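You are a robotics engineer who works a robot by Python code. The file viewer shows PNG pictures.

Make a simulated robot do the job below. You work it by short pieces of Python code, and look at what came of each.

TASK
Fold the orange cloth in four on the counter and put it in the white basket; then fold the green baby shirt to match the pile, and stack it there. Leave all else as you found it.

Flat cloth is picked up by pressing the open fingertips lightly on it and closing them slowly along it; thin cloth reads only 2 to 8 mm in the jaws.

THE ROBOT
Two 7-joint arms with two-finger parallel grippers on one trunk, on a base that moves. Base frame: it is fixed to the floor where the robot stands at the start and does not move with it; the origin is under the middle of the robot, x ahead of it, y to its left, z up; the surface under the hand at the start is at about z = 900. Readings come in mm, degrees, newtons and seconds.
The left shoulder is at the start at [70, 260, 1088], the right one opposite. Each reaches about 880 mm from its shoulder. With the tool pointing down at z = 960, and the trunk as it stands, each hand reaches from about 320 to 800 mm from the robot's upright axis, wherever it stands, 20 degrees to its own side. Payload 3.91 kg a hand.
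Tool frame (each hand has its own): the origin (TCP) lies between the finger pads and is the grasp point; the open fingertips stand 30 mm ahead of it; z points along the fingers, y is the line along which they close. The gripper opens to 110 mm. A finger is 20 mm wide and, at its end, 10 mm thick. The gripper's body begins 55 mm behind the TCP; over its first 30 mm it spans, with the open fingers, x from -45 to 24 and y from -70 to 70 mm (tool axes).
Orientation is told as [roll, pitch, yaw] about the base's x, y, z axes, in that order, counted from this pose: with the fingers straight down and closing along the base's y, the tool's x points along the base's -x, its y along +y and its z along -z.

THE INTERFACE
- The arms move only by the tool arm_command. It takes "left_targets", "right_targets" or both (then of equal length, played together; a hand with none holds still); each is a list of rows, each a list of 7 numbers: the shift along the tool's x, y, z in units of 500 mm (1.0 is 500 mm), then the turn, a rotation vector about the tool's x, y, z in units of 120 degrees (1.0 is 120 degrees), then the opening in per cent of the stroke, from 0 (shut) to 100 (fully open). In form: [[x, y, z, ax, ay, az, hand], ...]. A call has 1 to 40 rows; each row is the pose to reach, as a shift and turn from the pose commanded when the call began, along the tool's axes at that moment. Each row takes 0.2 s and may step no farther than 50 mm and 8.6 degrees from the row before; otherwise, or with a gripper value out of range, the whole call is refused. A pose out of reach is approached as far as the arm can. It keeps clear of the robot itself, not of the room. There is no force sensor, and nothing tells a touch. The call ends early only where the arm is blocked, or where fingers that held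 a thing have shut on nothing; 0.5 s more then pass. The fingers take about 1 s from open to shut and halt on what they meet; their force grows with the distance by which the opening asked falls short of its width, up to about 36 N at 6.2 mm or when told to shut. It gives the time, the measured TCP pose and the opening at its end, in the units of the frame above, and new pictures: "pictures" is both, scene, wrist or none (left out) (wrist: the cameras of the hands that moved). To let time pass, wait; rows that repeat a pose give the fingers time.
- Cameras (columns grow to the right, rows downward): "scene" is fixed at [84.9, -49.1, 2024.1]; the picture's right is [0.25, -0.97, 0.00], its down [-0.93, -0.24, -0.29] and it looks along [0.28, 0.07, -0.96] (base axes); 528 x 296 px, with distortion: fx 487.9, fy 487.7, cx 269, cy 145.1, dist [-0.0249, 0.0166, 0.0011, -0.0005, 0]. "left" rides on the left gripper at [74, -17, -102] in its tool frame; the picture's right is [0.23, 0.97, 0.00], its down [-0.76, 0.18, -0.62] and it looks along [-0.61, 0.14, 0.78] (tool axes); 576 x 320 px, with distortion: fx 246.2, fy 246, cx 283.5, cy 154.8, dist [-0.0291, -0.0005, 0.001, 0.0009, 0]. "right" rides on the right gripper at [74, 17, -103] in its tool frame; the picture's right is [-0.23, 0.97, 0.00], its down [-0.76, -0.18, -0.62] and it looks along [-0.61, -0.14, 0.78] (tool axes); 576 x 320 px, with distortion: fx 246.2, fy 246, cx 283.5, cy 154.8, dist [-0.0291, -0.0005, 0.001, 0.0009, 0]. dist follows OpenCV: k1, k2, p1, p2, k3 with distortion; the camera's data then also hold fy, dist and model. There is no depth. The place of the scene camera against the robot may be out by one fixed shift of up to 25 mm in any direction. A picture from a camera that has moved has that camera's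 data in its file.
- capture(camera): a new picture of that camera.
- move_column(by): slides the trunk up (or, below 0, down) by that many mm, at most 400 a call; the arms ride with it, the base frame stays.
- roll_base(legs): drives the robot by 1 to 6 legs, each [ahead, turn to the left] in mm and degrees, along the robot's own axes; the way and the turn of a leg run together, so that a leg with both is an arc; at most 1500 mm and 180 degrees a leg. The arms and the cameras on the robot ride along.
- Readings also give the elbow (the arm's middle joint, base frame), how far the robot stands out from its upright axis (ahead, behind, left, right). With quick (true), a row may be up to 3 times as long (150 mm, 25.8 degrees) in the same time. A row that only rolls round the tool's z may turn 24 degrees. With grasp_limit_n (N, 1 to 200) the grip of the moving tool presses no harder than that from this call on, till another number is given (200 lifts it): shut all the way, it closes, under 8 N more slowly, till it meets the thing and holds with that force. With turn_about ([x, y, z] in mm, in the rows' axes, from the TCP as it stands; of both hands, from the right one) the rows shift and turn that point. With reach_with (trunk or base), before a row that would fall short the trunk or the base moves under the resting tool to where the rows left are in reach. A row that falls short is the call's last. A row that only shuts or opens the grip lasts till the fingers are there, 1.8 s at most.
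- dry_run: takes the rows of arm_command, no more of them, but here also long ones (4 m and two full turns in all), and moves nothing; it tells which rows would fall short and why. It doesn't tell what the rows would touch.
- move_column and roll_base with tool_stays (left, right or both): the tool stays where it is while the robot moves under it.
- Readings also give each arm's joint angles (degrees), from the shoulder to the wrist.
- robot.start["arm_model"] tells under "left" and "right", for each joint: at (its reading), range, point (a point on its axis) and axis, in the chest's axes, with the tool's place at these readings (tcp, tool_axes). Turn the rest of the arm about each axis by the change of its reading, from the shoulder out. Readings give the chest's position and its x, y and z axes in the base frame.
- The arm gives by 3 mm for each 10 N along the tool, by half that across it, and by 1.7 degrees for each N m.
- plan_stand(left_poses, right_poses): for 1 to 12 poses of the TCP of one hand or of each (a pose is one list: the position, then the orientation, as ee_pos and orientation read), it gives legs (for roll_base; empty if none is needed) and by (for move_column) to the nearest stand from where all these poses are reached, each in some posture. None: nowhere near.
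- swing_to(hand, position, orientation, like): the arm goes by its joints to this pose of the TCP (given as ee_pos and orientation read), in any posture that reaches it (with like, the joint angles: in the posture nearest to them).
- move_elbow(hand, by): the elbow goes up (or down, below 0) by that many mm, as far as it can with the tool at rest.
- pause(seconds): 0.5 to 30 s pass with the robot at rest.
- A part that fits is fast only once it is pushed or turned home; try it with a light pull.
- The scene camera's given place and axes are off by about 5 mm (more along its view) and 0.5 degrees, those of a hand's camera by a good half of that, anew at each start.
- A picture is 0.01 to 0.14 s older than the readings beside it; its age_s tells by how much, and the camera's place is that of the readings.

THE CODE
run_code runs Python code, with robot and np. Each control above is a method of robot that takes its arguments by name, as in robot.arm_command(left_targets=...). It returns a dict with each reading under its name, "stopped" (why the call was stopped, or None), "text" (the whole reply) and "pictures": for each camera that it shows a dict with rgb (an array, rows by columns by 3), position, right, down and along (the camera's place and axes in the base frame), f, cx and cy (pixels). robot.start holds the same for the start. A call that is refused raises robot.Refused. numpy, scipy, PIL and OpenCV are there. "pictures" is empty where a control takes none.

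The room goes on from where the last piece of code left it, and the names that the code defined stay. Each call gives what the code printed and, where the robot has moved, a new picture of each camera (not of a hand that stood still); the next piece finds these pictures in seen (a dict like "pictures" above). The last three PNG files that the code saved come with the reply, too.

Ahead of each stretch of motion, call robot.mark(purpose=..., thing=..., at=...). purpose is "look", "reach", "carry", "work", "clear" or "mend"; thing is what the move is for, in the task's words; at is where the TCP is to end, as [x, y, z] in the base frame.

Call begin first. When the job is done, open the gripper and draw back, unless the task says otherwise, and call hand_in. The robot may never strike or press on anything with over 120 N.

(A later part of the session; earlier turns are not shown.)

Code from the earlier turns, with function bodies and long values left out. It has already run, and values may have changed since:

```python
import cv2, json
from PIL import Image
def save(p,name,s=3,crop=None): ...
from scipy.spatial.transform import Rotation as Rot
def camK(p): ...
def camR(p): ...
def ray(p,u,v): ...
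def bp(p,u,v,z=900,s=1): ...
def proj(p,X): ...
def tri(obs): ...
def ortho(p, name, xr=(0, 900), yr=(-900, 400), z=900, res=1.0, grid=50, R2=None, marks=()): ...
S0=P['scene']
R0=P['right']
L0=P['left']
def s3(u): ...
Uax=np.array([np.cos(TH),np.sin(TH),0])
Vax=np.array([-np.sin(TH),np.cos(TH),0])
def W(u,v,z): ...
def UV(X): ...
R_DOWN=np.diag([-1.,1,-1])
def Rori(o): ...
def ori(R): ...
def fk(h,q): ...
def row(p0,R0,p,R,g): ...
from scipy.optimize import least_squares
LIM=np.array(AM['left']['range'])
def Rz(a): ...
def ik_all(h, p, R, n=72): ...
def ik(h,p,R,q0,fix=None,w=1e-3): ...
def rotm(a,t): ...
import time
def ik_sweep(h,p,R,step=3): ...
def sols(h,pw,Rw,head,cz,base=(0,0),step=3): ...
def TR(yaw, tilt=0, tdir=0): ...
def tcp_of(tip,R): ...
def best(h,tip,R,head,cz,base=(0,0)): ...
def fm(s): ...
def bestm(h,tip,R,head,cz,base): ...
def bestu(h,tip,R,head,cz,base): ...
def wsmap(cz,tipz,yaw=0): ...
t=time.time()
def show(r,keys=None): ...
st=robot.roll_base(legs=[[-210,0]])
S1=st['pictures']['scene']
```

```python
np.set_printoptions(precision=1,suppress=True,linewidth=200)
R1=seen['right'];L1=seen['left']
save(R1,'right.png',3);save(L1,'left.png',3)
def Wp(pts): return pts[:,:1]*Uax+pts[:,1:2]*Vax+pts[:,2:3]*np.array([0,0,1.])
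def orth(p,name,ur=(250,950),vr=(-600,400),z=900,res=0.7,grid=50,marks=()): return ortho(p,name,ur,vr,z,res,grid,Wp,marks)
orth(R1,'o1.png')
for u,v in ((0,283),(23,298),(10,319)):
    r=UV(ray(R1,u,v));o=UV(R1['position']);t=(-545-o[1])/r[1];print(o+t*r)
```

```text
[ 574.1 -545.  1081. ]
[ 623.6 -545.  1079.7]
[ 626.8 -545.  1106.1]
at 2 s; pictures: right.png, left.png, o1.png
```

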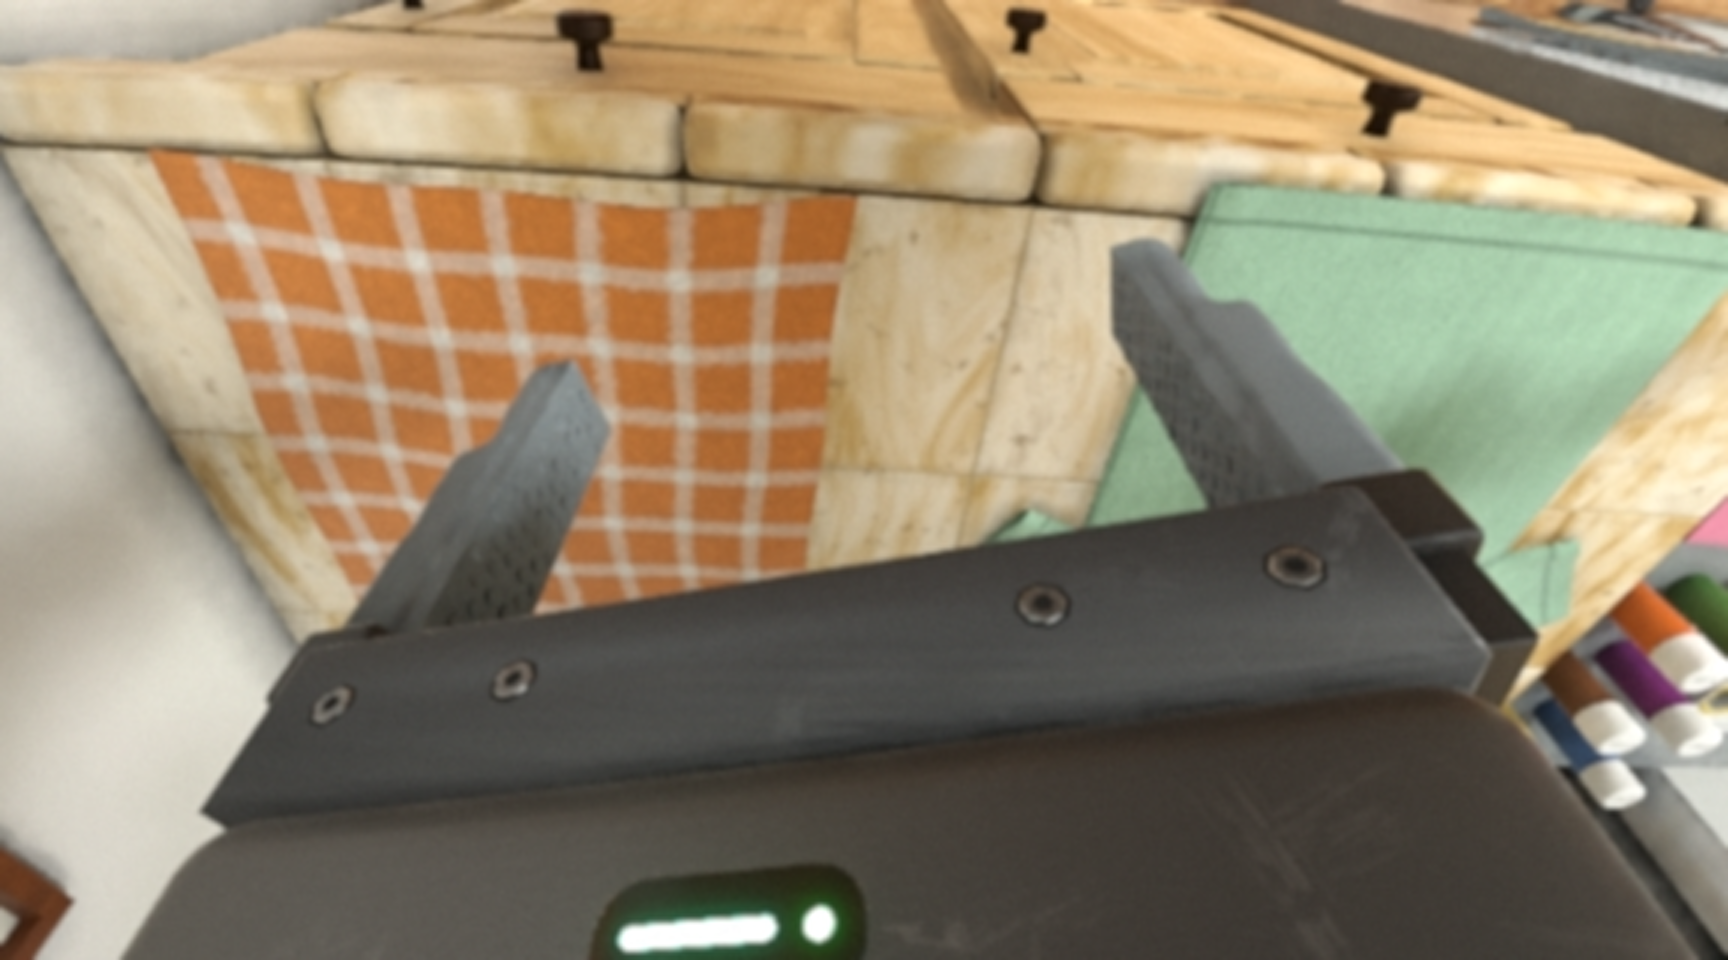

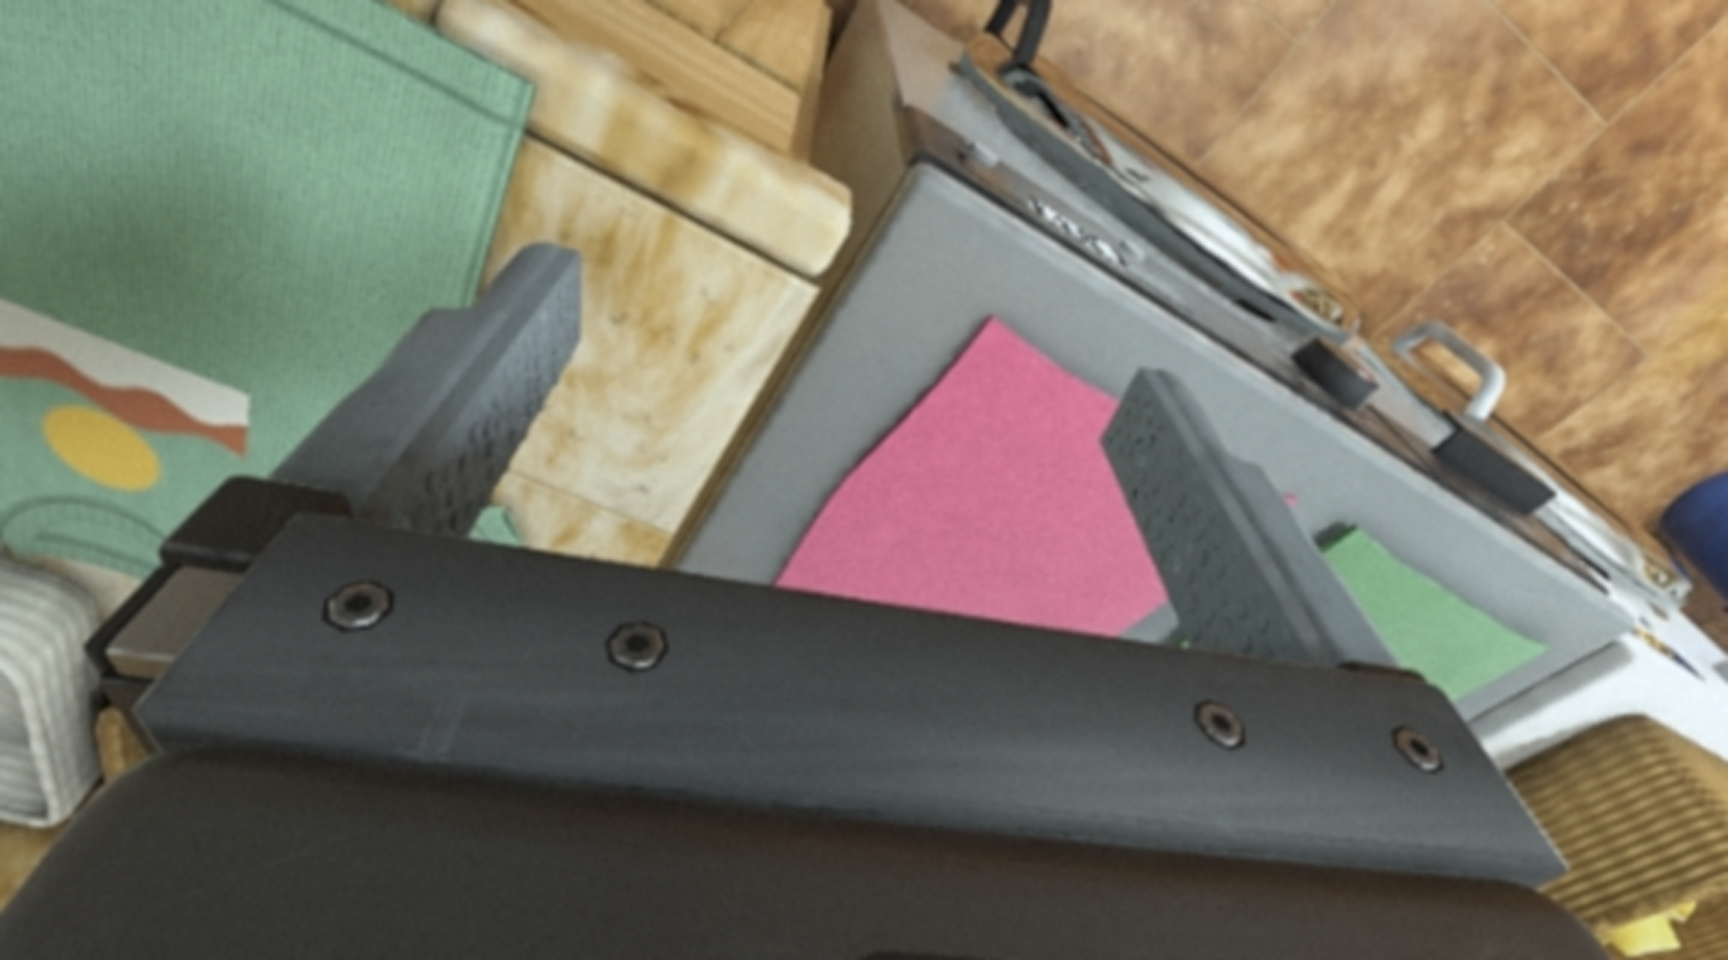

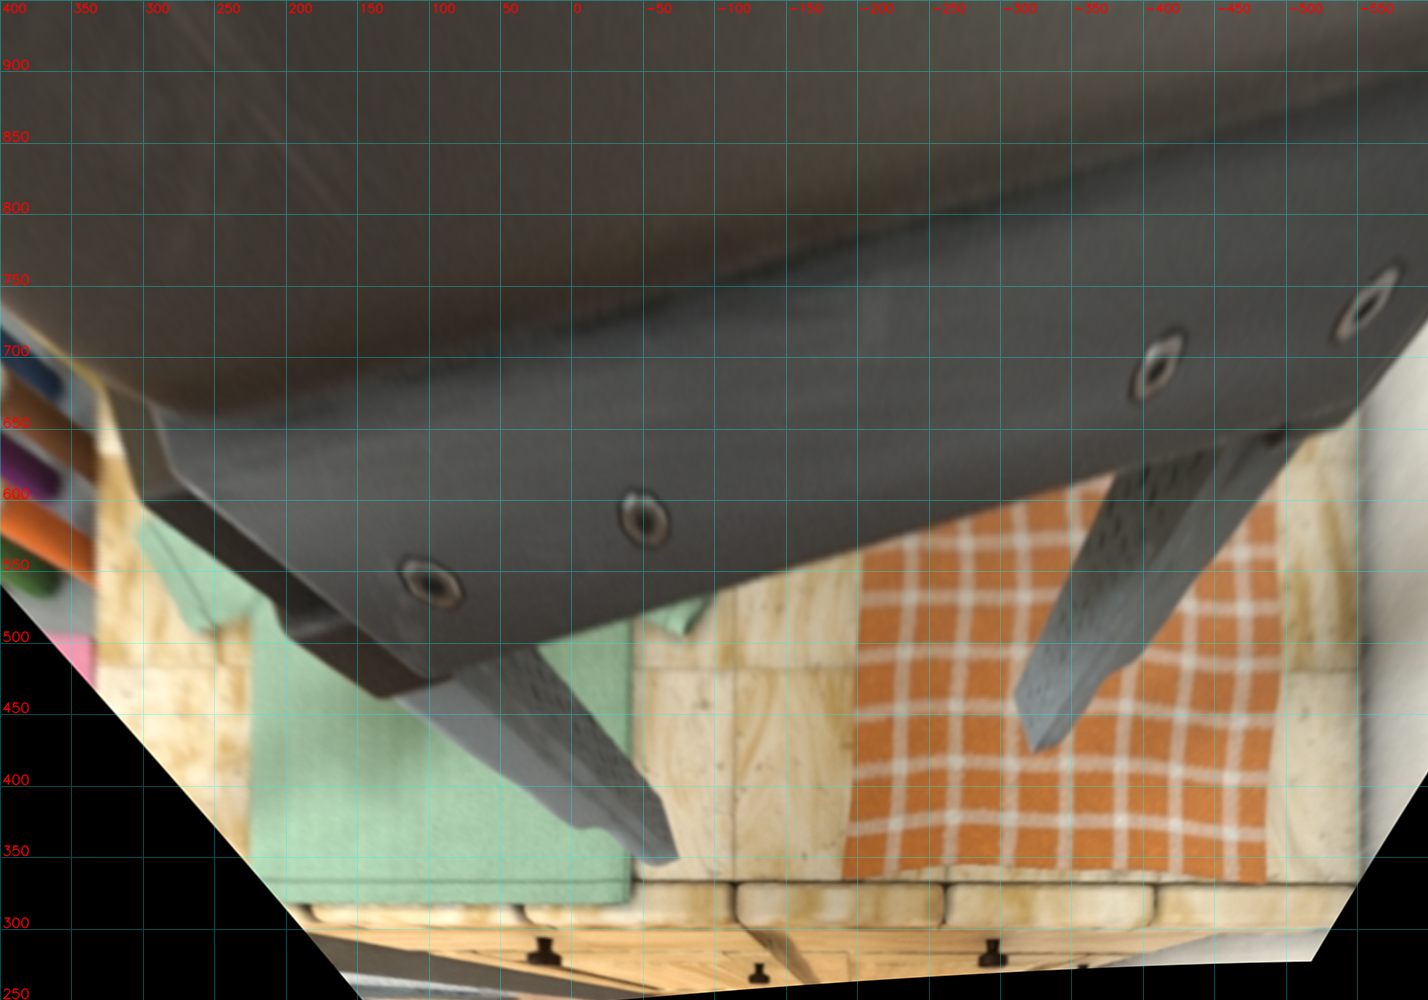

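```python
def t3(*obs):
    X,e=tri([(p,s3(u),s3(v)) for p,u,v in obs]);return UV(X),np.round(e,1)
print(t3((R0,594,73),(R1,757,476)),t3((R0,596,176),(R1,756,526)),t3((R0,603,266),(R1,758,570)),t3((R0,487,73),(R1,683,477)))
print('sun',t3((R0,1327,290),(L1,101,448)),'print',t3((R0,1533,156),(L1,248,396)),'hemL',UV(bp(L1,534,85,900,3)),UV(bp(R1,1213,184,900,3)))
for n,a,b in (('far-left',UV(bp(S1,1338,418,900,3)),UV(bp(R0,703,383,900,3))),('near-left',UV(bp(S0,1160,738,900,3)),UV(bp(R1,858,197,900,3))),('sun',UV(bp(S1,980,312,900,3)),UV(bp(R0,1327,290,900,3))),('sunL',UV(bp(S1,980,312,900,3)),UV(bp(L1,101,448,900,3))),('hemL',UV(bp(S1,680,480,900,3)),UV(bp(L1,534,85,900,3))),('hemR',UV(bp(S1,974,652,900,3)),UV(bp(R1,1213,184,900,3))),('slv',UV(bp(S1,1222,429,900,3)),UV(bp(R0,860,287,900,3))),('slvL',UV(bp(S1,765,173,900,3)),UV(bp(L0,365,180,900,2)))):
    print(n,a,b,b-a)
print('near-right',UV(bp(R1,149,150,900,3)))
# final stand and pre-grasp postures
HEADF=-33;BASEF=W(0,-117,0)[:2];CZ=1405
def fm2(s): return fm(s)
for h,tip,R in (('right',(610,-462,900),TR(-90,8,-90)),('left',(610,-226,900),TR(-90)),('right',(585,-420,990),TR(-90,8,-45)),('left',(585,-200,990),TR(-90,8,-45)),('left',(585,-170,990),TR(-90,12,-45))):
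    print(h,tip,fm(bestm(h,tip,R,HEADF,CZ,BASEF)))
```

```text
(array([ 498.9, -233.6,  891.1]), array([0.3, 0.3])) (array([ 538.6, -236.2,  891.7]), array([2.1, 2.1])) (array([ 578.9, -237.1,  891. ]), array([3.9, 3.9])) (array([ 500.7, -275.1,  893.5]), array([0.4, 0.4]))
sun (array([567.4,  94.7, 901. ]), array([3., 3.])) print (array([501.3, 154.7, 900.5]), array([2.6, 2.6])) hemL [320.2 231.2 900. ] [318.7 -39.6 900. ]
far-left [ 622.  -200.3  900. ] [ 636.  -196.5  900. ] [13.9  3.8  0. ]
near-left [ 320.9 -196.1  900. ] [ 335.2 -188.1  900. ] [14.3  7.9  0. ]
sun [549.3  91.5 900. ] [565.   92.8 900. ] [15.7  1.3  0. ]
sunL [549.3  91.5 900. ] [573.2  93.8 900. ] [23.9  2.3  0. ]
hemL [299.4 223.4 900. ] [320.2 231.2 900. ] [20.7  7.8  0. ]
hemR [303.5 -43.7 900. ] [318.7 -39.6 900. ] [15.3  4.1  0. ]
slv [ 564.2 -124.5  900. ] [ 579.4 -122.1  900. ] [15.2  2.4  0. ]
slvL [563.4 309.6 900. ] [584.8 316.3 900. ] [21.4  6.7  0. ]
near-right [ 332.  -485.2  900. ]
right (610, -462, 900) q=[ 51  -7 -16  31  -4 -82  93] e=[ 309 -422 1193] wall=51 cab=203 cnt=213 m=16
left (610, -226, 900) q=[ 57  -7 -32  24 -64 -65  12] e=[ 436  -38 1225] wall=267 cab=145 cnt=245 m=16
right (585, -420, 990) q=[  40   -6  -17   70    1 -104   90] e=[ 261 -410 1135] wall=63 cab=120 cnt=158 m=11
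left (585, -200, 990) q=[  30  -10  -15   85    1 -108  -57] e=[ 321  -17 1099] wall=315 cab=120 cnt=119 m=7
left (585, -170, 990) q=[  26   -9  -11   92   -1 -108  -60] e=[ 302   -1 1082] wall=355 cab=125 cnt=102 m=7
at 2 s; pictures: none, as the robot has not moved
```

```python
def chest_pose(tip,R,head,cz,base):
    Rb=Rz(head);c=np.array([base[0],base[1],cz]);return Rb.T@(tcp_of(tip,R)-c),Rb.T@R
tg={}
for h,tip,R,q0 in (('right',(590,-425,985),TR(-90,8,-70),[42,-7,-17,62,0,-100,90]),('left',(595,-205,985),TR(-90,6,-30),[40,-8,-15,65,-40,-100,-20])):
    p,Rc=chest_pose(tip,R,HEADF,CZ,BASEF);q,e=ik(h,p,Rc,q0,w=0.02);tg[h]=(p,Rc,q);print(h,p,q,e)
    qa=np.array(st[h+'_joint angles']);c=np.array([-212.9,0,CZ])
    for s in np.linspace(0,1,9):
        t,Rq,pts,_=fk(h,qa+(q-qa)*s)
        print('  ',round(s,2),'tcp',UV(t+c).round(),'z',Rq[:,2].round(2),'elbow',UV(pts[3]+c).round(),'w',UV(pts[5]+c).round())
```

```text
right [ 649.6 -130.1 -390.3] [  42.4   -6.3  -18.3   63.6    0.6 -103.4   91.4] 0.0006019872306027201
   0.0 tcp [ 307. -193. 1429.] z [ 0. -0. -1.] elbow [ 161. -402. 1692.] w [ 307. -192. 1619.]
   0.12 tcp [ 359.  -62. 1409.] z [ 0.3  0.2 -0.9] elbow [ 216. -352. 1657.] w [ 321. -106. 1590.]
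   0.25 tcp [ 377.   73. 1412.] z [ 0.4  0.4 -0.8] elbow [ 262. -306. 1604.] w [ 322.  -31. 1561.]
   0.38 tcp [ 386.  177. 1440.] z [ 0.6  0.7 -0.5] elbow [ 295. -265. 1536.] w [ 322.   27. 1536.]
   0.5 tcp [ 421.  225. 1470.] z [ 0.7  0.7 -0.2] elbow [ 310. -230. 1459.] w [ 330.   64. 1513.]
   0.62 tcp [ 488.  213. 1455.] z [ 0.9  0.5 -0.1] elbow [ 307. -202. 1376.] w [ 354.   80. 1480.]
   0.75 tcp [ 552.  154. 1359.] z [ 0.9  0.1 -0.3] elbow [ 285. -182. 1294.] w [ 391.   77. 1424.]
   0.88 tcp [ 554.   75. 1192.] z [ 0.7 -0.1 -0.7] elbow [ 245. -168. 1216.] w [ 426.   56. 1332.]
   1.0 tcp [ 456.    3. 1015.] z [ 0.1 -0.1 -1. ] elbow [ 187. -161. 1148.] w [ 435.   19. 1203.]
left [ 593.2   80.2 -390.2] [  33.9  -15.4   -0.    76.1  -40.  -109.1  -28.2] 0.004464670054603531
   0.0 tcp [ 289.  335. 1380.] z [ 0.  0. -1.] elbow [  36.  365. 1645.] w [ 289.  334. 1570.]
   0.12 tcp [ 359.  238. 1319.] z [ 0.2 -0.1 -1. ] elbow [  88.  349. 1587.] w [ 323.  244. 1506.]
   0.25 tcp [ 406.  127. 1286.] z [ 0.3 -0.3 -0.9] elbow [ 126.  332. 1521.] w [ 334.  162. 1458.]
   0.38 tcp [ 436.   34. 1285.] z [ 0.4 -0.5 -0.8] elbow [ 149.  312. 1449.] w [ 331.  101. 1428.]
   0.5 tcp [ 461.  -11. 1302.] z [ 0.6 -0.6 -0.6] elbow [ 156.  290. 1376.] w [ 327.   67. 1412.]
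   0.62 tcp [ 483.    6. 1300.] z [ 0.7 -0.5 -0.5] elbow [ 148.  266. 1303.] w [ 330.   64. 1396.]
   0.75 tcp [ 488.   69. 1249.] z [ 0.7 -0.3 -0.6] elbow [ 124.  240. 1234.] w [ 338.   90. 1363.]
   0.88 tcp [ 446.  141. 1143.] z [ 0.5 -0.1 -0.8] elbow [  86.  210. 1172.] w [ 340.  135. 1300.]
   1.0 tcp [ 340.  188. 1015.] z [ 0.1 -0.  -1. ] elbow [  35.  178. 1119.] w [ 320.  187. 1204.]
at 2 s; pictures: none, as the robot has not moved
```

```python
from scipy.spatial.transform import Slerp
from scipy.interpolate import PchipInterpolator
CMD={}
def sync(r,hands=('left','right')):
    global st
    st=r
    for h in hands: CMD[h]=[np.array(r[h+'_ee_pos'],float),Rori(r[h+'_orientation']),CMD[h][2] if h in CMD else 100.]
sync(st)
def tip_of(p,R): return UV(np.array(p)+30*R[:,2])
def meas(h): return np.array(st[h+'_ee_pos']),Rori(st[h+'_orientation'])
def K(tip,R,g): return (np.array(tip,float),R,float(g))     # key pose: fingertip (u,v,z), rotation, opening in per cent
def cur(h): return K(tip_of(CMD[h][0],CMD[h][1]),CMD[h][1],CMD[h][2])
def plan(keys,step=40,ang=7.5,ease=True,n=None,start=None):
    # keys: {hand:[K,...]} with equal counts; smooth path through them
    hs=list(keys);ks={h:[(start[h] if start else cur(h))]+list(keys[h]) for h in hs};m=len(ks[hs[0]])
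    steps=np.broadcast_to(step,(m-1,))
    dt=[max([1e-3]+[max(np.linalg.norm(ks[h][i+1][0]-ks[h][i][0])/steps[i],np.degrees(Rot.from_matrix(ks[h][i+1][1]@ks[h][i][1].T).magnitude())/ang) for h in hs]) for i in range(m-1)]
    T=np.r_[0,np.cumsum(dt)]
    N=n or max(1,int(np.ceil(T[-1]+(1.5 if ease else 0))))
    while True:
        x=np.arange(1,N+1)/N
        if ease and N>3:
            w=np.ones(N);w[0]=w[-1]=.4;w[1]=w[-2]=.85;x=np.cumsum(w)/w.sum()
        ts=np.clip(x*T[-1],0,T[-1]);out={};ok=True
        for h in hs:
            P_=PchipInterpolator(T,np.array([k[0] for k in ks[h]]))(ts) if m>2 else ks[h][0][0]+np.outer(ts/T[-1],ks[h][1][0]-ks[h][0][0])
            R_=Slerp(T,Rot.from_matrix([k[1] for k in ks[h]]))(ts).as_matrix()
            G_=np.interp(ts,T,[k[2] for k in ks[h]])
            out[h]=[K(a,b,c) for a,b,c in zip(P_,R_,G_)]
            seq=[ks[h][0]]+out[h]
            for a,b in zip(seq[:-1],seq[1:]):
                if np.linalg.norm(tcp_of(a[0],a[1])-tcp_of(b[0],b[1]))>49 or np.degrees(Rot.from_matrix(a[1]@b[1].T).magnitude())>8.4: ok=False
        if ok: return out
        N+=1
def rows_of(path):
    return {h+'_targets':[[float(x) for x in row(CMD[h][0],CMD[h][1],tcp_of(k[0],k[1]),k[1],float(np.clip(k[2],0,100)))] for k in path[h]] for h in path}
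def dry(path): 
    r=robot.dry_run(**rows_of(path));print('dry',len(list(path.values())[0]),'rows:',r['text'])
def status():
    print('t',st['time'],'stopped',st['stopped'],'base',st['robot x, y, heading'],'cz',st['chest position'][2])
    for h in ('left','right'):
        p,R=meas(h);print(' ',h,'tip',tip_of(p,R),'cmd',cur(h)[0],'ori',st[h+'_orientation'],'gap',st[h+'_finger_gap'],'q',np.round(st[h+'_joint angles']).astype(int),'elbow',UV(st[h+'_elbow']).round())
def go(path,pictures='both',quiet=False,**kw):
    global st
    r=robot.arm_command(**rows_of(path),pictures=pictures,**kw) if pictures else robot.arm_command(**rows_of(path),**kw)
    st=r
    for h in path:
        k=path[h][-1];CMD[h]=[tcp_of(k[0],k[1]),k[1],k[2]]
        if r['stopped'] or np.linalg.norm(CMD[h][0]-np.array(r[h+'_ee_pos']))>15:
            print('!!',r['text'][:600]);sync(r,(h,))
    if not quiet: status()
    return r
def mark(purpose,thing,tip,R=R_DOWN): robot.mark(purpose=purpose,thing=thing,at=[round(float(x),1) for x in tcp_of(tip,R)])
def RB(yaw,tilt=0,tdir=0): return TR(yaw+17,tilt,tdir+17)
c=np.array(st['chest position'])
tR=UV([c[0]+635,-110,985]);tL=UV([c[0]+600,130,985])
path=plan({'right':[K(tR,RB(0,10,0),45)],'left':[K(tL,RB(-74,10,0),45)]})
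print(tR,tL);dry(path)
for h,tip,R in (('right',tR,RB(0,10,0)),('left',tL,RB(-74,10,0))):
    o=sols(h,tcp_of(tip,R),R,0,CZ,c[:2],step=6);print(h)
    for s in o:
        if s['q'][2]<60 and s['q'][0]>0: print('  ',fm(s))
```

```text
[435.8  18.2 985. ] [332.2 237.5 985. ]
dry 12 rows: every row is in reach
right
   q=[  45   -9  -35   58   79 -103  -45] e=[ 185 -134 1161] wall=339 cab=208 cnt=206 m=5
   q=[  44   -8  -35   61   73 -103  -39] e=[ 182 -141 1154] wall=332 cab=208 cnt=200 m=11
   q=[  43   -8  -34   64   66 -103  -33] e=[ 179 -147 1148] wall=326 cab=208 cnt=196 m=12
   q=[  41   -7  -33   66   59 -103  -27] e=[ 175 -153 1142] wall=320 cab=208 cnt=192 m=12
   q=[  40   -7  -31   69   52 -103  -21] e=[ 172 -157 1136] wall=316 cab=208 cnt=189 m=12
   q=[  39   -6  -29   70   44 -102  -15] e=[ 168 -161 1131] wall=312 cab=208 cnt=186 m=13
   q=[  38   -6  -27   72   36 -102   -9] e=[ 164 -163 1127] wall=310 cab=208 cnt=185 m=13
   q=[  37   -6  -25   73   28 -102   -3] e=[ 161 -165 1124] wall=308 cab=208 cnt=183 m=13
   q=[  36   -7  -22   74   20 -102    3] e=[ 158 -166 1121] wall=307 cab=208 cnt=183 m=13
   q=[  36   -7  -19   75   12 -102    9] e=[ 155 -166 1119] wall=307 cab=208 cnt=183 m=13
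   q=[  36   -7  -17   75    3 -102   15] e=[ 154 -165 1118] wall=308 cab=208 cnt=183 m=13
   q=[  36   -8  -14   75   -5 -102   21] e=[ 153 -163 1118] wall=310 cab=208 cnt=183 m=13
   q=[  36   -8  -11   75  -14 -102   27] e=[ 153 -161 1119] wall=312 cab=208 cnt=184 m=13
   q=[  36   -9   -8   74  -22 -102   33] e=[ 154 -158 1121] wall=315 cab=208 cnt=185 m=13
   q=[  37  -10   -6   73  -30 -102   39] e=[ 156 -155 1124] wall=318 cab=208 cnt=186 m=13
   q=[  37  -10   -3   72  -38 -102   45] e=[ 158 -153 1127] wall=320 cab=208 cnt=188 m=13
   q=[  38  -11   -1   70  -46 -103   51] e=[ 162 -150 1132] wall=323 cab=208 cnt=190 m=12
   q=[  39  -11    2   68  -54 -103   57] e=[ 167 -147 1137] wall=326 cab=208 cnt=192 m=12
   q=[  41  -11    3   66  -61 -103   63] e=[ 172 -145 1143] wall=328 cab=208 cnt=194 m=12
   q=[  42  -11    5   63  -68 -103   69] e=[ 178 -144 1149] wall=329 cab=208 cnt=197 m=12
   q=[  43  -11    6   61  -74 -103   75] e=[ 185 -143 1156] wall=330 cab=208 cnt=201 m=10
   q=[  45  -11    7   58  -80 -103   81] e=[ 192 -143 1164] wall=330 cab=208 cnt=205 m=4
   q=[ 73   9 -81  58 -79 -25 135] e=[ 295 -211 1298] wall=262 cab=150 cnt=318 m=5
   q=[ 78   9 -94  61 -73 -15 141] e=[ 301 -209 1325] wall=264 cab=158 cnt=345 m=11
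   q=[  83    8 -106   64  -66   -7  147] e=[ 305 -203 1351] wall=270 cab=166 cnt=371 m=18
   q=[  88    6 -117   66  -59   -1  153] e=[ 305 -194 1375] wall=279 cab=174 cnt=395 m=19
   q=[  92    4 -127   69  -52    5  159] e=[ 303 -182 1397] wall=291 cab=181 cnt=417 m=13
   q=[  95    1 -136   70  -44    9  165] e=[ 299 -168 1415] wall=305 cab=186 cnt=435 m=7
   q=[  98   -2 -145   72  -36   12  171] e=[ 292 -153 1431] wall=320 cab=191 cnt=451 m=1
left
   q=[  41    2  -46   75   74 -114 -105] e=[  43  272 1132] wall=668 cab=291 cnt=266 m=1
   q=[  39    1  -42   78   65 -111  -99] e=[  34  268 1123] wall=673 cab=291 cnt=267 m=4
   q=[  37    0  -38   80   56 -110  -93] e=[  26  263 1116] wall=678 cab=291 cnt=268 m=5
   q=[  35    0  -34   82   46 -109  -87] e=[  20  257 1109] wall=684 cab=291 cnt=270 m=6
   q=[  33   -1  -30   83   37 -108  -81] e=[  14  252 1104] wall=691 cab=291 cnt=271 m=7
   q=[  32   -2  -26   85   27 -107  -75] e=[   9  246 1100] wall=698 cab=291 cnt=273 m=8
   q=[  31   -3  -23   85   18 -107  -69] e=[   6  239 1097] wall=705 cab=291 cnt=274 m=8
   q=[  30   -4  -19   86    8 -106  -63] e=[   4  232 1095] wall=705 cab=291 cnt=274 m=9
   q=[  30   -6  -15   86   -1 -106  -57] e=[   4  225 1094] wall=698 cab=291 cnt=274 m=9
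   q=[  30   -7  -11   86  -11 -107  -51] e=[   5  218 1094] wall=691 cab=291 cnt=273 m=8
   q=[  30   -9   -7   85  -21 -107  -45] e=[   7  211 1096] wall=684 cab=291 cnt=272 m=8
   q=[  30  -10   -3   84  -30 -107  -39] e=[  11  204 1099] wall=677 cab=291 cnt=270 m=8
   q=[  31  -12    1   83  -40 -108  -33] e=[  17  198 1103] wall=671 cab=291 cnt=268 m=7
   q=[  32  -13    5   82  -49 -109  -27] e=[  23  192 1108] wall=665 cab=291 cnt=266 m=6
   q=[  33  -15   10   80  -58 -110  -21] e=[  30  187 1114] wall=660 cab=291 cnt=264 m=5
   q=[  35  -16   14   77  -67 -112  -15] e=[  38  182 1121] wall=655 cab=291 cnt=263 m=3
   q=[  37  -18   19   75  -77 -115   -9] e=[  48  176 1131] wall=649 cab=291 cnt=262 m=0
   q=[ 70  15 -79  72 -84 -28  69] e=[ 106  374 1285] wall=719 cab=250 cnt=351 m=0
   q=[ 78  15 -95  75 -74 -18  75] e=[ 116  379 1326] wall=719 cab=255 cnt=384 m=10
   q=[  85   13 -109   78  -65  -10   81] e=[ 126  373 1363] wall=719 cab=261 cnt=414 m=19
   q=[  91   11 -122   80  -56   -3   87] e=[ 134  360 1395] wall=718 cab=266 cnt=442 m=25
   q=[  96    7 -133   82  -46    1   93] e=[ 142  341 1422] wall=714 cab=272 cnt=466 m=14
   q=[ 100    3 -143   83  -37    5   99] e=[ 148  319 1445] wall=713 cab=276 cnt=486 m=4
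at 2 s; pictures: scene
```

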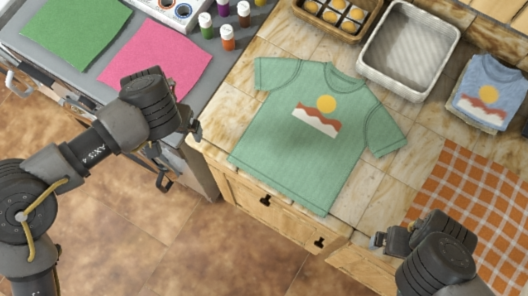

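```python
def jac(h,q):
    t,R,pts,axs=fk(h,q)
    return t,R,np.vstack([np.cross(axs,t-pts).T,axs.T*300])
def track(h,q,p,R,it=8):
    q=np.array(q,float)
    for _ in range(it):
        t,Rq,J=jac(h,q);e=np.r_[p-t,Rot.from_matrix(R@Rq.T).as_rotvec()*300]
        q=np.clip(q+np.degrees(J.T@np.linalg.solve(J@J.T+25*np.eye(6),e)),LIM[:,0],LIM[:,1])
    return q
c=np.array([-212.9,0,CZ])
for h in ('right','left'):
    q=np.array(st[h+'_joint angles']);p,R=meas(h)
    for cz in np.linspace(1088,CZ,20): q=track(h,q,p-np.array([-212.9,0,cz]),R)
    print(h,q)
    qb=tg[h][2];a=fk(h,q)[0];b=fk(h,qb)[0];d=(b-a)/np.linalg.norm(b-a)
    for s in np.linspace(0,1,9):
        t,Rq,pts,_=fk(h,q+(qb-q)*s)
        print('  ',round(s,2),'tcp',UV(t+c).round(),'z',Rq[:,2].round(2),'elbow',UV(pts[3]+c).round(),'w',UV(pts[5]+c).round(),'dev',round(np.linalg.norm(t-a-d*np.clip((t-a)@d,0,np.linalg.norm(b-a)))))
```

```text
right [ 113.2   33.8 -134.2  120.4  -54.4    2.1  169.8]
   0.0 tcp [ 307. -192. 1112.] z [ 0. -0. -1.] elbow [ 291. -384. 1514.] w [ 307. -192. 1302.] dev 0
   0.12 tcp [ 348.  -48. 1126.] z [ 0.3  0.2 -0.9] elbow [ 309. -343. 1476.] w [ 312. -108. 1303.] dev 85
   0.25 tcp [ 373.   78. 1174.] z [ 0.5  0.5 -0.7] elbow [ 318. -306. 1431.] w [ 309.  -33. 1313.] dev 188
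   0.38 tcp [ 401.  162. 1238.] z [ 0.7  0.5 -0.5] elbow [ 318. -271. 1383.] w [ 308.   25. 1332.] dev 279
   0.5 tcp [ 444.  191. 1290.] z [ 0.8  0.5 -0.3] elbow [ 309. -241. 1333.] w [ 317.   63. 1351.] dev 333
   0.62 tcp [ 497.  170. 1296.] z [ 0.9  0.2 -0.3] elbow [ 291. -215. 1283.] w [ 342.   79. 1359.] dev 330
   0.75 tcp [ 535.  117. 1242.] z [ 0.8 -0.  -0.5] elbow [ 264. -193. 1235.] w [ 379.   74. 1342.] dev 266
   0.88 tcp [ 527.   54. 1136.] z [ 0.6 -0.2 -0.8] elbow [ 229. -175. 1189.] w [ 416.   52. 1290.] dev 150
   1.0 tcp [ 456.    3. 1015.] z [ 0.1 -0.1 -1. ] elbow [ 187. -161. 1148.] w [ 435.   19. 1203.] dev 0
left [ 101.2   19.9 -131.7   83.4  -53.3   14.4  154.4]
   0.0 tcp [ 289.  335. 1064.] z [ 0. -0. -1.] elbow [ 101.  415. 1455.] w [ 289.  334. 1254.] dev 0
   0.12 tcp [ 352.  215. 1062.] z [ 0.2 -0.2 -1. ] elbow [ 122.  386. 1410.] w [ 305.  238. 1244.] dev 43
   0.25 tcp [ 397.  110. 1089.] z [ 0.4 -0.4 -0.8] elbow [ 133.  357. 1363.] w [ 310.  157. 1251.] dev 122
   0.38 tcp [ 431.   41. 1135.] z [ 0.5 -0.5 -0.7] elbow [ 136.  328. 1317.] w [ 311.   99. 1270.] dev 210
   0.5 tcp [ 456.   21. 1178.] z [ 0.6 -0.5 -0.6] elbow [ 131.  298. 1272.] w [ 313.   71. 1293.] dev 260
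   0.62 tcp [ 470.   46. 1193.] z [ 0.7 -0.4 -0.6] elbow [ 118.  268. 1229.] w [ 320.   71. 1308.] dev 262
   0.75 tcp [ 463.   98. 1166.] z [ 0.7 -0.2 -0.7] elbow [  97.  239. 1188.] w [ 329.   97. 1302.] dev 214
   0.88 tcp [ 421.  153. 1101.] z [ 0.5 -0.1 -0.9] elbow [  70.  209. 1151.] w [ 333.  139. 1268.] dev 123
   1.0 tcp [ 340.  188. 1015.] z [ 0.1 -0.  -1. ] elbow [  35.  178. 1119.] w [ 320.  187. 1204.] dev 0
at 2 s; pictures: none, as the robot has not moved
```

```python
c=np.array(st['chest position'])
tR=UV([c[0]+645,-125,995]);tL=UV([c[0]+620,165,995])
path=plan({'right':[K(tR,RB(0,8,0),45)],'left':[K(tL,RB(-60,8,0),45)]},step=45,ang=8)
mark('reach','orange cloth',(590,-420,990))
go(path,pictures=None)
r=robot.move_column(by=317,tool_stays='both');sync(r);status()
c=np.array(st['chest position'])
for h,tip,R,q0 in (('right',tR,RB(-74,8,-50),[42,-7,-17,62,0,-100,90]),('left',tL,RB(-74,8,0),[42,-4,-15,62,-40,-100,-20])):
    p=tcp_of(tip,R);qb,e=ik(h,p-c,R,q0,w=0.05);tg[h]=(p,R,qb);q=np.array(st[h+'_joint angles']);print(h,qb,e)
    for s in np.linspace(0,1,7):
        t,Rq,pts,_=fk(h,q+(qb-q)*s)
        print('  ',round(s,2),'tcp',UV(t+c).round(),'z',Rq[:,2].round(2),'elbow',UV(pts[3]+c).round(),'dev',round(np.linalg.norm(t+c-p)))
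```

```text
t 4.8 stopped None base [-212.7, 0.5, 0.1] cz 1088.6
  left tip [342.8 277.3 993.7] cmd [341.1 276.8 995. ] ori [6.5, -4.0, -60.1] gap 48.8 q [ 129   11 -127   80  -65   35   97] elbow [  67.  342. 1309.]
  right tip [450.7   7.6 994.3] cmd [449.8   6.8 995. ] ori [-0.1, -8.1, 0.0] gap 48.8 q [ 125    4 -125   67  -70   37  152] elbow [ 248. -196. 1290.]
t 10.0 stopped None base [-212.7, 0.5, 0.1] cz 1405.6
  left tip [342.3 277.5 993.4] cmd [342.3 277.5 993.4] ori [6.5, -4.0, -60.0] gap 48.8 q [  96   10 -134   77  -46    8  101] elbow [ 136.  359. 1426.]
  right tip [450.8   7.2 993.5] cmd [450.8   7.2 993.5] ori [-0.1, -8.1, 0.0] gap 48.8 q [  93    4 -130   66  -50   11  158] elbow [ 304. -181. 1406.]
right [  41.3   -6.6  -19.1   67.4    0.8 -105.7   92.1] 0.0085818796956032
   0.0 tcp [ 447.    5. 1023.] z [ 0.1 -0.  -1. ] elbow [ 304. -181. 1406.] dev 4
   0.17 tcp [ 418.  151. 1035.] z [ 0.4  0.3 -0.9] elbow [ 296. -166. 1358.] dev 145
   0.33 tcp [ 414.  242. 1091.] z [ 0.6  0.5 -0.7] elbow [ 283. -156. 1311.] dev 244
   0.5 tcp [ 445.  256. 1145.] z [ 0.8  0.4 -0.5] elbow [ 265. -150. 1267.] dev 275
   0.67 tcp [ 487.  201. 1152.] z [ 0.8  0.1 -0.6] elbow [ 243. -149. 1224.] dev 234
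   0.83 tcp [ 496.  106. 1102.] z [ 0.6 -0.1 -0.8] elbow [ 216. -153. 1183.] dev 133
   1.0 tcp [ 446.    9. 1025.] z [ 0.1 -0.1 -1. ] elbow [ 183. -160. 1144.] dev 0
left [  35.1  -10.6    7.9   78.7  -42.2 -109.6  -35.8] 0.04185517029525422
   0.0 tcp [ 338.  276. 1023.] z [ 0.1 -0.  -1. ] elbow [ 136.  360. 1426.] dev 2
   0.17 tcp [ 391.  113. 1045.] z [ 0.3 -0.3 -0.9] elbow [ 145.  332. 1369.] dev 173
   0.33 tcp [ 432.   15. 1115.] z [ 0.5 -0.5 -0.7] elbow [ 144.  306. 1315.] dev 292
   0.5 tcp [ 465.   11. 1184.] z [ 0.7 -0.5 -0.6] elbow [ 132.  282. 1263.] dev 334
   0.67 tcp [ 479.   87. 1197.] z [ 0.7 -0.3 -0.6] elbow [ 111.  260. 1212.] dev 292
   0.83 tcp [ 443.  194. 1135.] z [ 0.6 -0.1 -0.8] elbow [  79.  238. 1164.] dev 174
   1.0 tcp [ 337.  276. 1025.] z [ 0.1  0.  -1. ] elbow [  37.  214. 1119.] dev 0
at 10 s; pictures: scene, right, left
```

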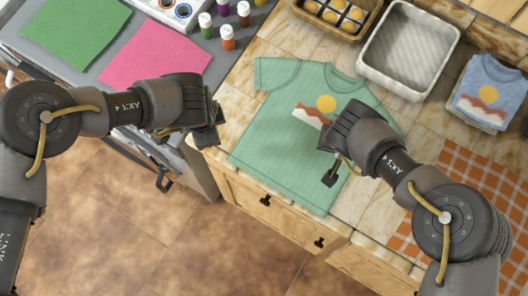

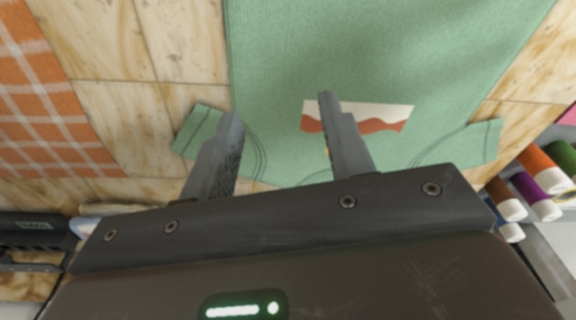

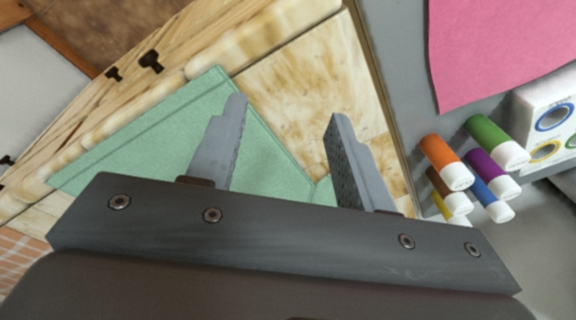

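```python
for h in ('right','left'):
    p,R,qb=tg[h]
    try:
        r=robot.swing_to(hand=h,position=[float(x) for x in p],orientation=[float(x) for x in ori(R)],like=[float(x) for x in qb]);sync(r);status()
    except robot.Refused as e:
        print(h,'refused',e);break
```

```text
t 13.6 stopped None base [-212.7, 0.5, 0.1] cz 1404.5
  left tip [342.5 277.6 994.1] cmd [342.5 277.6 994.1] ori [6.5, -4.0, -60.0] gap 48.8 q [  96   10 -134   77  -46    8  101] elbow [ 136.  360. 1426.]
  right tip [449.8   6.9 994.6] cmd [449.8   6.9 994.6] ori [3.3, -7.1, -74.0] gap 48.8 q [  41   -7  -17   68   -3 -106   95] elbow [ 181. -159. 1142.]
t 17.8 stopped None base [-212.7, 0.5, 0.1] cz 1404.8
  left tip [340.5 277.1 995. ] cmd [340.5 277.1 995. ] ori [7.6, -2.4, -74.0] gap 48.8 q [  35  -11    8   79  -41 -110  -37] elbow [  36.  214. 1117.]
  right tip [450.2   7.1 995. ] cmd [450.2   7.1 995. ] ori [3.4, -7.2, -74.0] gap 48.8 q [  41   -7  -17   68   -3 -106   95] elbow [ 182. -159. 1143.]
at 18 s; pictures: scene, right, left
```

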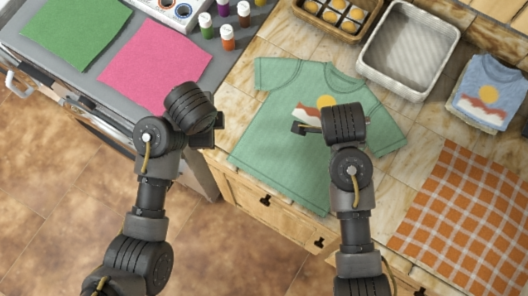

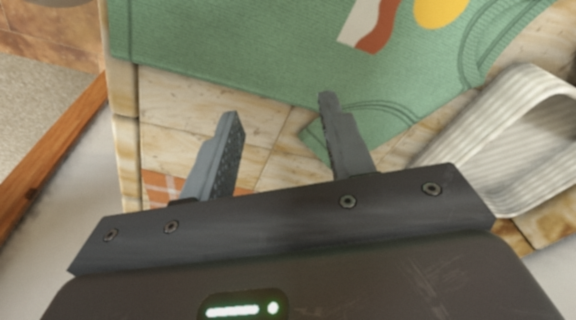

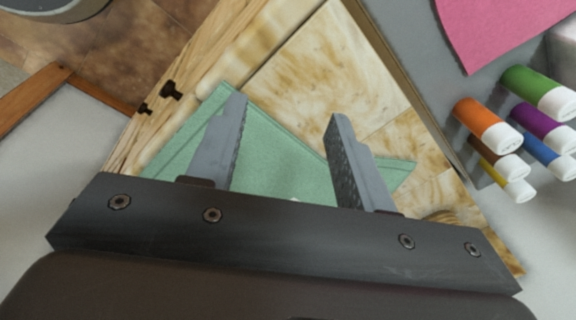

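```python
L2=seen['left'];R2=seen['right'];S2=seen['scene']
print('casing',UV(bp(L2,66,70,0)),UV(bp(L2,0,135,300)))
for u,v in ((107,100),(0,238),(105,72),(0,188)):
    r_=UV(ray(R2,u,v));o=UV(R2['position']);t=(-545-o[1])/r_[1];print(o+t*r_)
mark('reach','orange cloth',(590,-407,995))
r=robot.roll_base(legs=[[0,-32.4],[209,0]]);sync(r);status();print(UV(r['chest position']),r['stands out'])
```

```text
casing [  17.3 -565.6    0. ] [  -7.9 -751.7  300. ]
[  43.2 -545.   319.8]
[  38.  -545.   844.8]
[ -30.1 -545.   147.4]
[ -30.  -545.   727.8]
t 21.7 stopped None base [-39.0, -109.3, -32.1] cz 1404.8
  left tip [ 638.6 -117.3  995.4] cmd [ 638.6 -117.3  995.4] ori [7.7, -2.1, -106.0] gap 48.8 q [  35  -11    7   79  -41 -110  -36] elbow [ 348.   -9. 1117.]
  right tip [ 587.3 -404.2  995.5] cmd [ 587.3 -404.2  995.5] ori [3.3, -7.4, -106.6] gap 48.8 q [  41   -7  -18   68   -3 -106   95] elbow [ 273. -403. 1143.]
[  -2.  -115.9 1404.8] [700.0, 280.0, 330.0, 320.0]
at 22 s; pictures: scene, right, left
```

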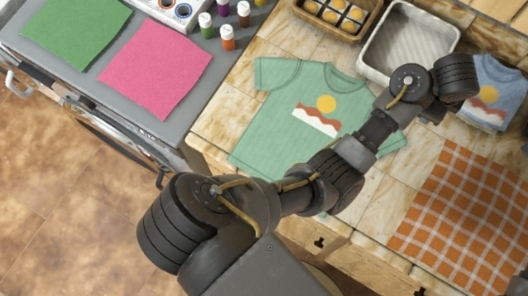

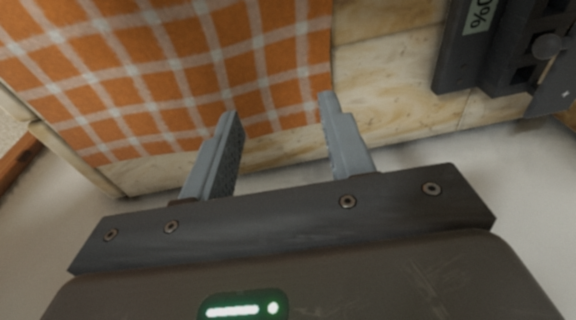

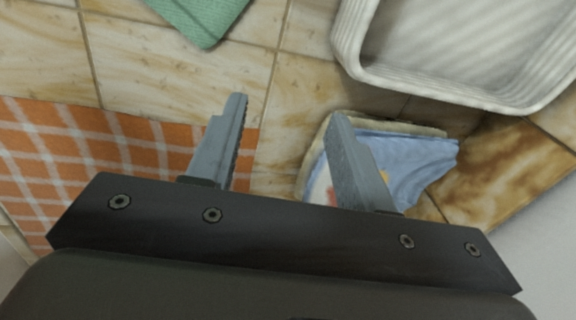

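```python
L3=seen['left'];R3=seen['right'];S3=seen['scene']
def gmask(name,gap):
    m=np.ones((320,576),np.uint8)
    if name=='right':
        cv2.fillPoly(m,[np.array([[0,320],[50,270],[95,205],[480,150],[520,205],[576,300],[576,320]])],0)
        fp=[[[110,215],[180,112],[208,125],[185,215]],[[365,75],[395,78],[470,160],[395,180],[365,115]]] if gap>80 else [[[172,205],[220,105],[250,110],[245,200]],[[313,85],[340,88],[385,180],[325,185]]]
    else:
        cv2.fillPoly(m,[np.array([[0,320],[0,290],[25,210],[70,155],[480,220],[530,290],[576,320]])],0)
        fp=[[[85,165],[170,75],[200,78],[198,120],[155,185]],[[362,145],[378,117],[400,125],[480,225],[390,225]]] if gap>80 else [[[172,185],[210,105],[232,87],[254,92],[238,195]],[[320,110],[345,108],[405,215],[330,212]]]
    for f in fp: cv2.fillPoly(m,[np.array(f)],0)
    return cv2.erode(m,np.ones((5,5),np.uint8))
views=[('scene',S3,None),('scene',S1,None),('scene',S0,None),('right',R0,110),('right',R1,110),('right',R2,49),('right',R3,49),('left',L0,110),('left',L1,110),('left',L2,49),('left',L3,49)]
UR=(320,690);VR=(-545,330)
def og(p,z=900): return orth(p,None,UR,VR,z,1.0,0).astype(np.float32)
O=[];M=[]
for n,p,g in views:
    O.append(og(p)); q=dict(p)
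    m=gmask(n,g) if g else np.ones((296,528),np.uint8)
    if not g:
        dark=(p['rgb'].max(2)<135)&((p['rgb'].max(2).astype(int)-p['rgb'].min(2))<30);dark=cv2.morphologyEx(dark.astype(np.uint8),cv2.MORPH_OPEN,np.ones((3,3),np.uint8));m[cv2.dilate(dark,np.ones((11,11),np.uint8))>0]=0
    m[:2]=0;m[-2:]=0;m[:,:2]=0;m[:,-2:]=0
    q['rgb']=np.dstack([m*255]*3);M.append(og(q)[:,:,0]>250)
def hp(im): 
    g=cv2.GaussianBlur(im,(0,0),1.5);return g-cv2.GaussianBlur(im,(0,0),8)
Hh=[hp(o) for o in O];matches=[]
for i in range(len(views)):
  for j in range(max(i+1,3),len(views)):
    exp=np.array([-17,-4]) if views[i][0]=='scene' else np.array([0,0])
    cnt=0
    for r0 in range(20,UR[1]-UR[0]-20,20):
      for c0 in range(20,VR[1]-VR[0]-20,20):
        w=18;s=12;r1=r0+exp[0];c1=c0+exp[1]
        if r1-w-s<0 or c1-w-s<0 or r1+w+s>=O[0].shape[0] or c1+w+s>=O[0].shape[1]: continue
        if not M[i][r0-w:r0+w+1,c0-w:c0+w+1].all() or not M[j][r1-w-4:r1+w+5,c1-w-4:c1+w+5].all(): continue
        T=Hh[i][r0-w:r0+w+1,c0-w:c0+w+1]
        if T.std()<3.5: continue
        cc=cv2.matchTemplate(Hh[j][r1-w-s:r1+w+s+1,c1-w-s:c1+w+s+1],T,cv2.TM_CCOEFF_NORMED)
        a,b=np.unravel_index(cc.argmax(),cc.shape)
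        if cc[a,b]<.8 or a in(0,2*s) or b in(0,2*s): continue
        Hs=np.array([[cc[a+1,b]+cc[a-1,b]-2*cc[a,b],(cc[a+1,b+1]+cc[a-1,b-1]-cc[a+1,b-1]-cc[a-1,b+1])/4],[0,cc[a,b+1]+cc[a,b-1]-2*cc[a,b]]]);Hs[1,0]=Hs[0,1]
        if np.linalg.eigvalsh(-Hs).min()<0.012: continue
        d=-np.linalg.solve(Hs,[(cc[a+1,b]-cc[a-1,b])/2,(cc[a,b+1]-cc[a,b-1])/2])
        A=W(UR[1]-r0,VR[1]-c0,900);B=W(UR[1]-(r1+a-s+d[0]),VR[1]-(c1+b-s+d[1]),900)
        matches.append((i,j,ray(views[i][1],*proj(views[i][1],A)[0]),ray(views[j][1],*proj(views[j][1],B)[0])));cnt+=1
    if cnt: print((i,j,cnt),end=' ')
idx={'scene':0,'right':6,'left':12}
def corr(name,p,x):
    k=idx[name];Rc=camR(p);q=dict(p);dR=Rot.from_rotvec(np.radians(x[k+3:k+6])).as_matrix()
    Rn=dR.T@Rc;q['position']=np.array(p['position'])+Rc.T@x[k:k+3];q['right'],q['down'],q['along']=Rn;return q
mi=np.array([m[0] for m in matches]);mj=np.array([m[1] for m in matches]);ra=np.array([camR(views[m[0]][1])@m[2] for m in matches]);rb=np.array([camR(views[m[1]][1])@m[3] for m in matches])
def resid(x):
    cs=[corr(n,p,x) for n,p,g in views];Rs=np.array([camR(c) for c in cs]);ps=np.array([c['position'] for c in cs])
    def hit(k,r):
        d=np.einsum('nji,nj->ni',Rs[k],r);return (ps[k]+d*((900+x[18]-ps[k][:,2])/d[:,2])[:,None])[:,:2]
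    return np.r_[(hit(mi,ra)-hit(mj,rb)).ravel()/1.0,x[:18]/np.array([15,15,15,.4,.4,.4]+[2,2,2,.25,.25,.25]*2)*1.0,x[18]/10]
sol=least_squares(resid,np.zeros(19),loss='soft_l1');XC=sol.x
print('\n',np.round(XC,2).tolist(),np.median(np.abs(sol.fun[:-19])),np.sqrt(np.diag(np.linalg.inv(sol.jac.T@sol.jac)))[18])
```

```text
(0, 3, 56) (0, 4, 75) (0, 5, 4) (0, 6, 20) (0, 7, 6) (0, 8, 3) (0, 9, 8) (0, 10, 23) (1, 3, 99) (1, 4, 36) (1, 5, 7) (1, 6, 19) (1, 7, 6) (1, 8, 2) (1, 9, 7) (1, 10, 16) (2, 3, 34) (2, 4, 71) (2, 5, 3) (2, 6, 9) (2, 8, 2) (2, 9, 8) (2, 10, 14) (3, 4, 3) (3, 5, 6) (3, 6, 10) (3, 7, 2) (3, 8, 2) (3, 10, 13) (4, 5, 1) (4, 6, 30) (4, 10, 17) 
 [4.36, -7.62, 7.32, 0.56, 0.04, 0.37, 3.52, -0.85, -6.0, -0.87, -0.02, -0.14, -4.22, -0.41, -0.69, -0.02, 0.37, 0.31, 2.35] 0.2616430913183194 1.723467452400202
at 22 s; pictures: none, as the robot has not moved
```

```python
status()
def C(name,p=None): return corr(name,p if p is not None else seen[name],XC)
Z0=902.
a=orth(C('left',L3),None,(300,720),(-570,-120),Z0,0.6);b=orth(C('right',R3),None,(300,720),(-570,-120),Z0,0.6)
Image.fromarray(np.hstack([a,b])).save('o1.png')
orth(C('scene',S1),'o2.png',(280,950),(-450,380),Z0,0.6)
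a=orth(C('right',R0),None,(300,720),(-570,-120),Z0,0.6);b=orth(C('right',R1),None,(300,720),(-570,-120),Z0,0.6)
Image.fromarray(np.hstack([a,b])).save('o3.png')
```

```text
t 21.7 stopped None base [-39.0, -109.3, -32.1] cz 1404.8
  left tip [ 638.6 -117.3  995.4] cmd [ 638.6 -117.3  995.4] ori [7.7, -2.1, -106.0] gap 48.8 q [  35  -11    7   79  -41 -110  -36] elbow [ 348.   -9. 1117.]
  right tip [ 587.3 -404.2  995.5] cmd [ 587.3 -404.2  995.5] ori [3.3, -7.4, -106.6] gap 48.8 q [  41   -7  -18   68   -3 -106   95] elbow [ 273. -403. 1143.]
at 22 s; pictures: o1.png, o2.png, o3.png
```

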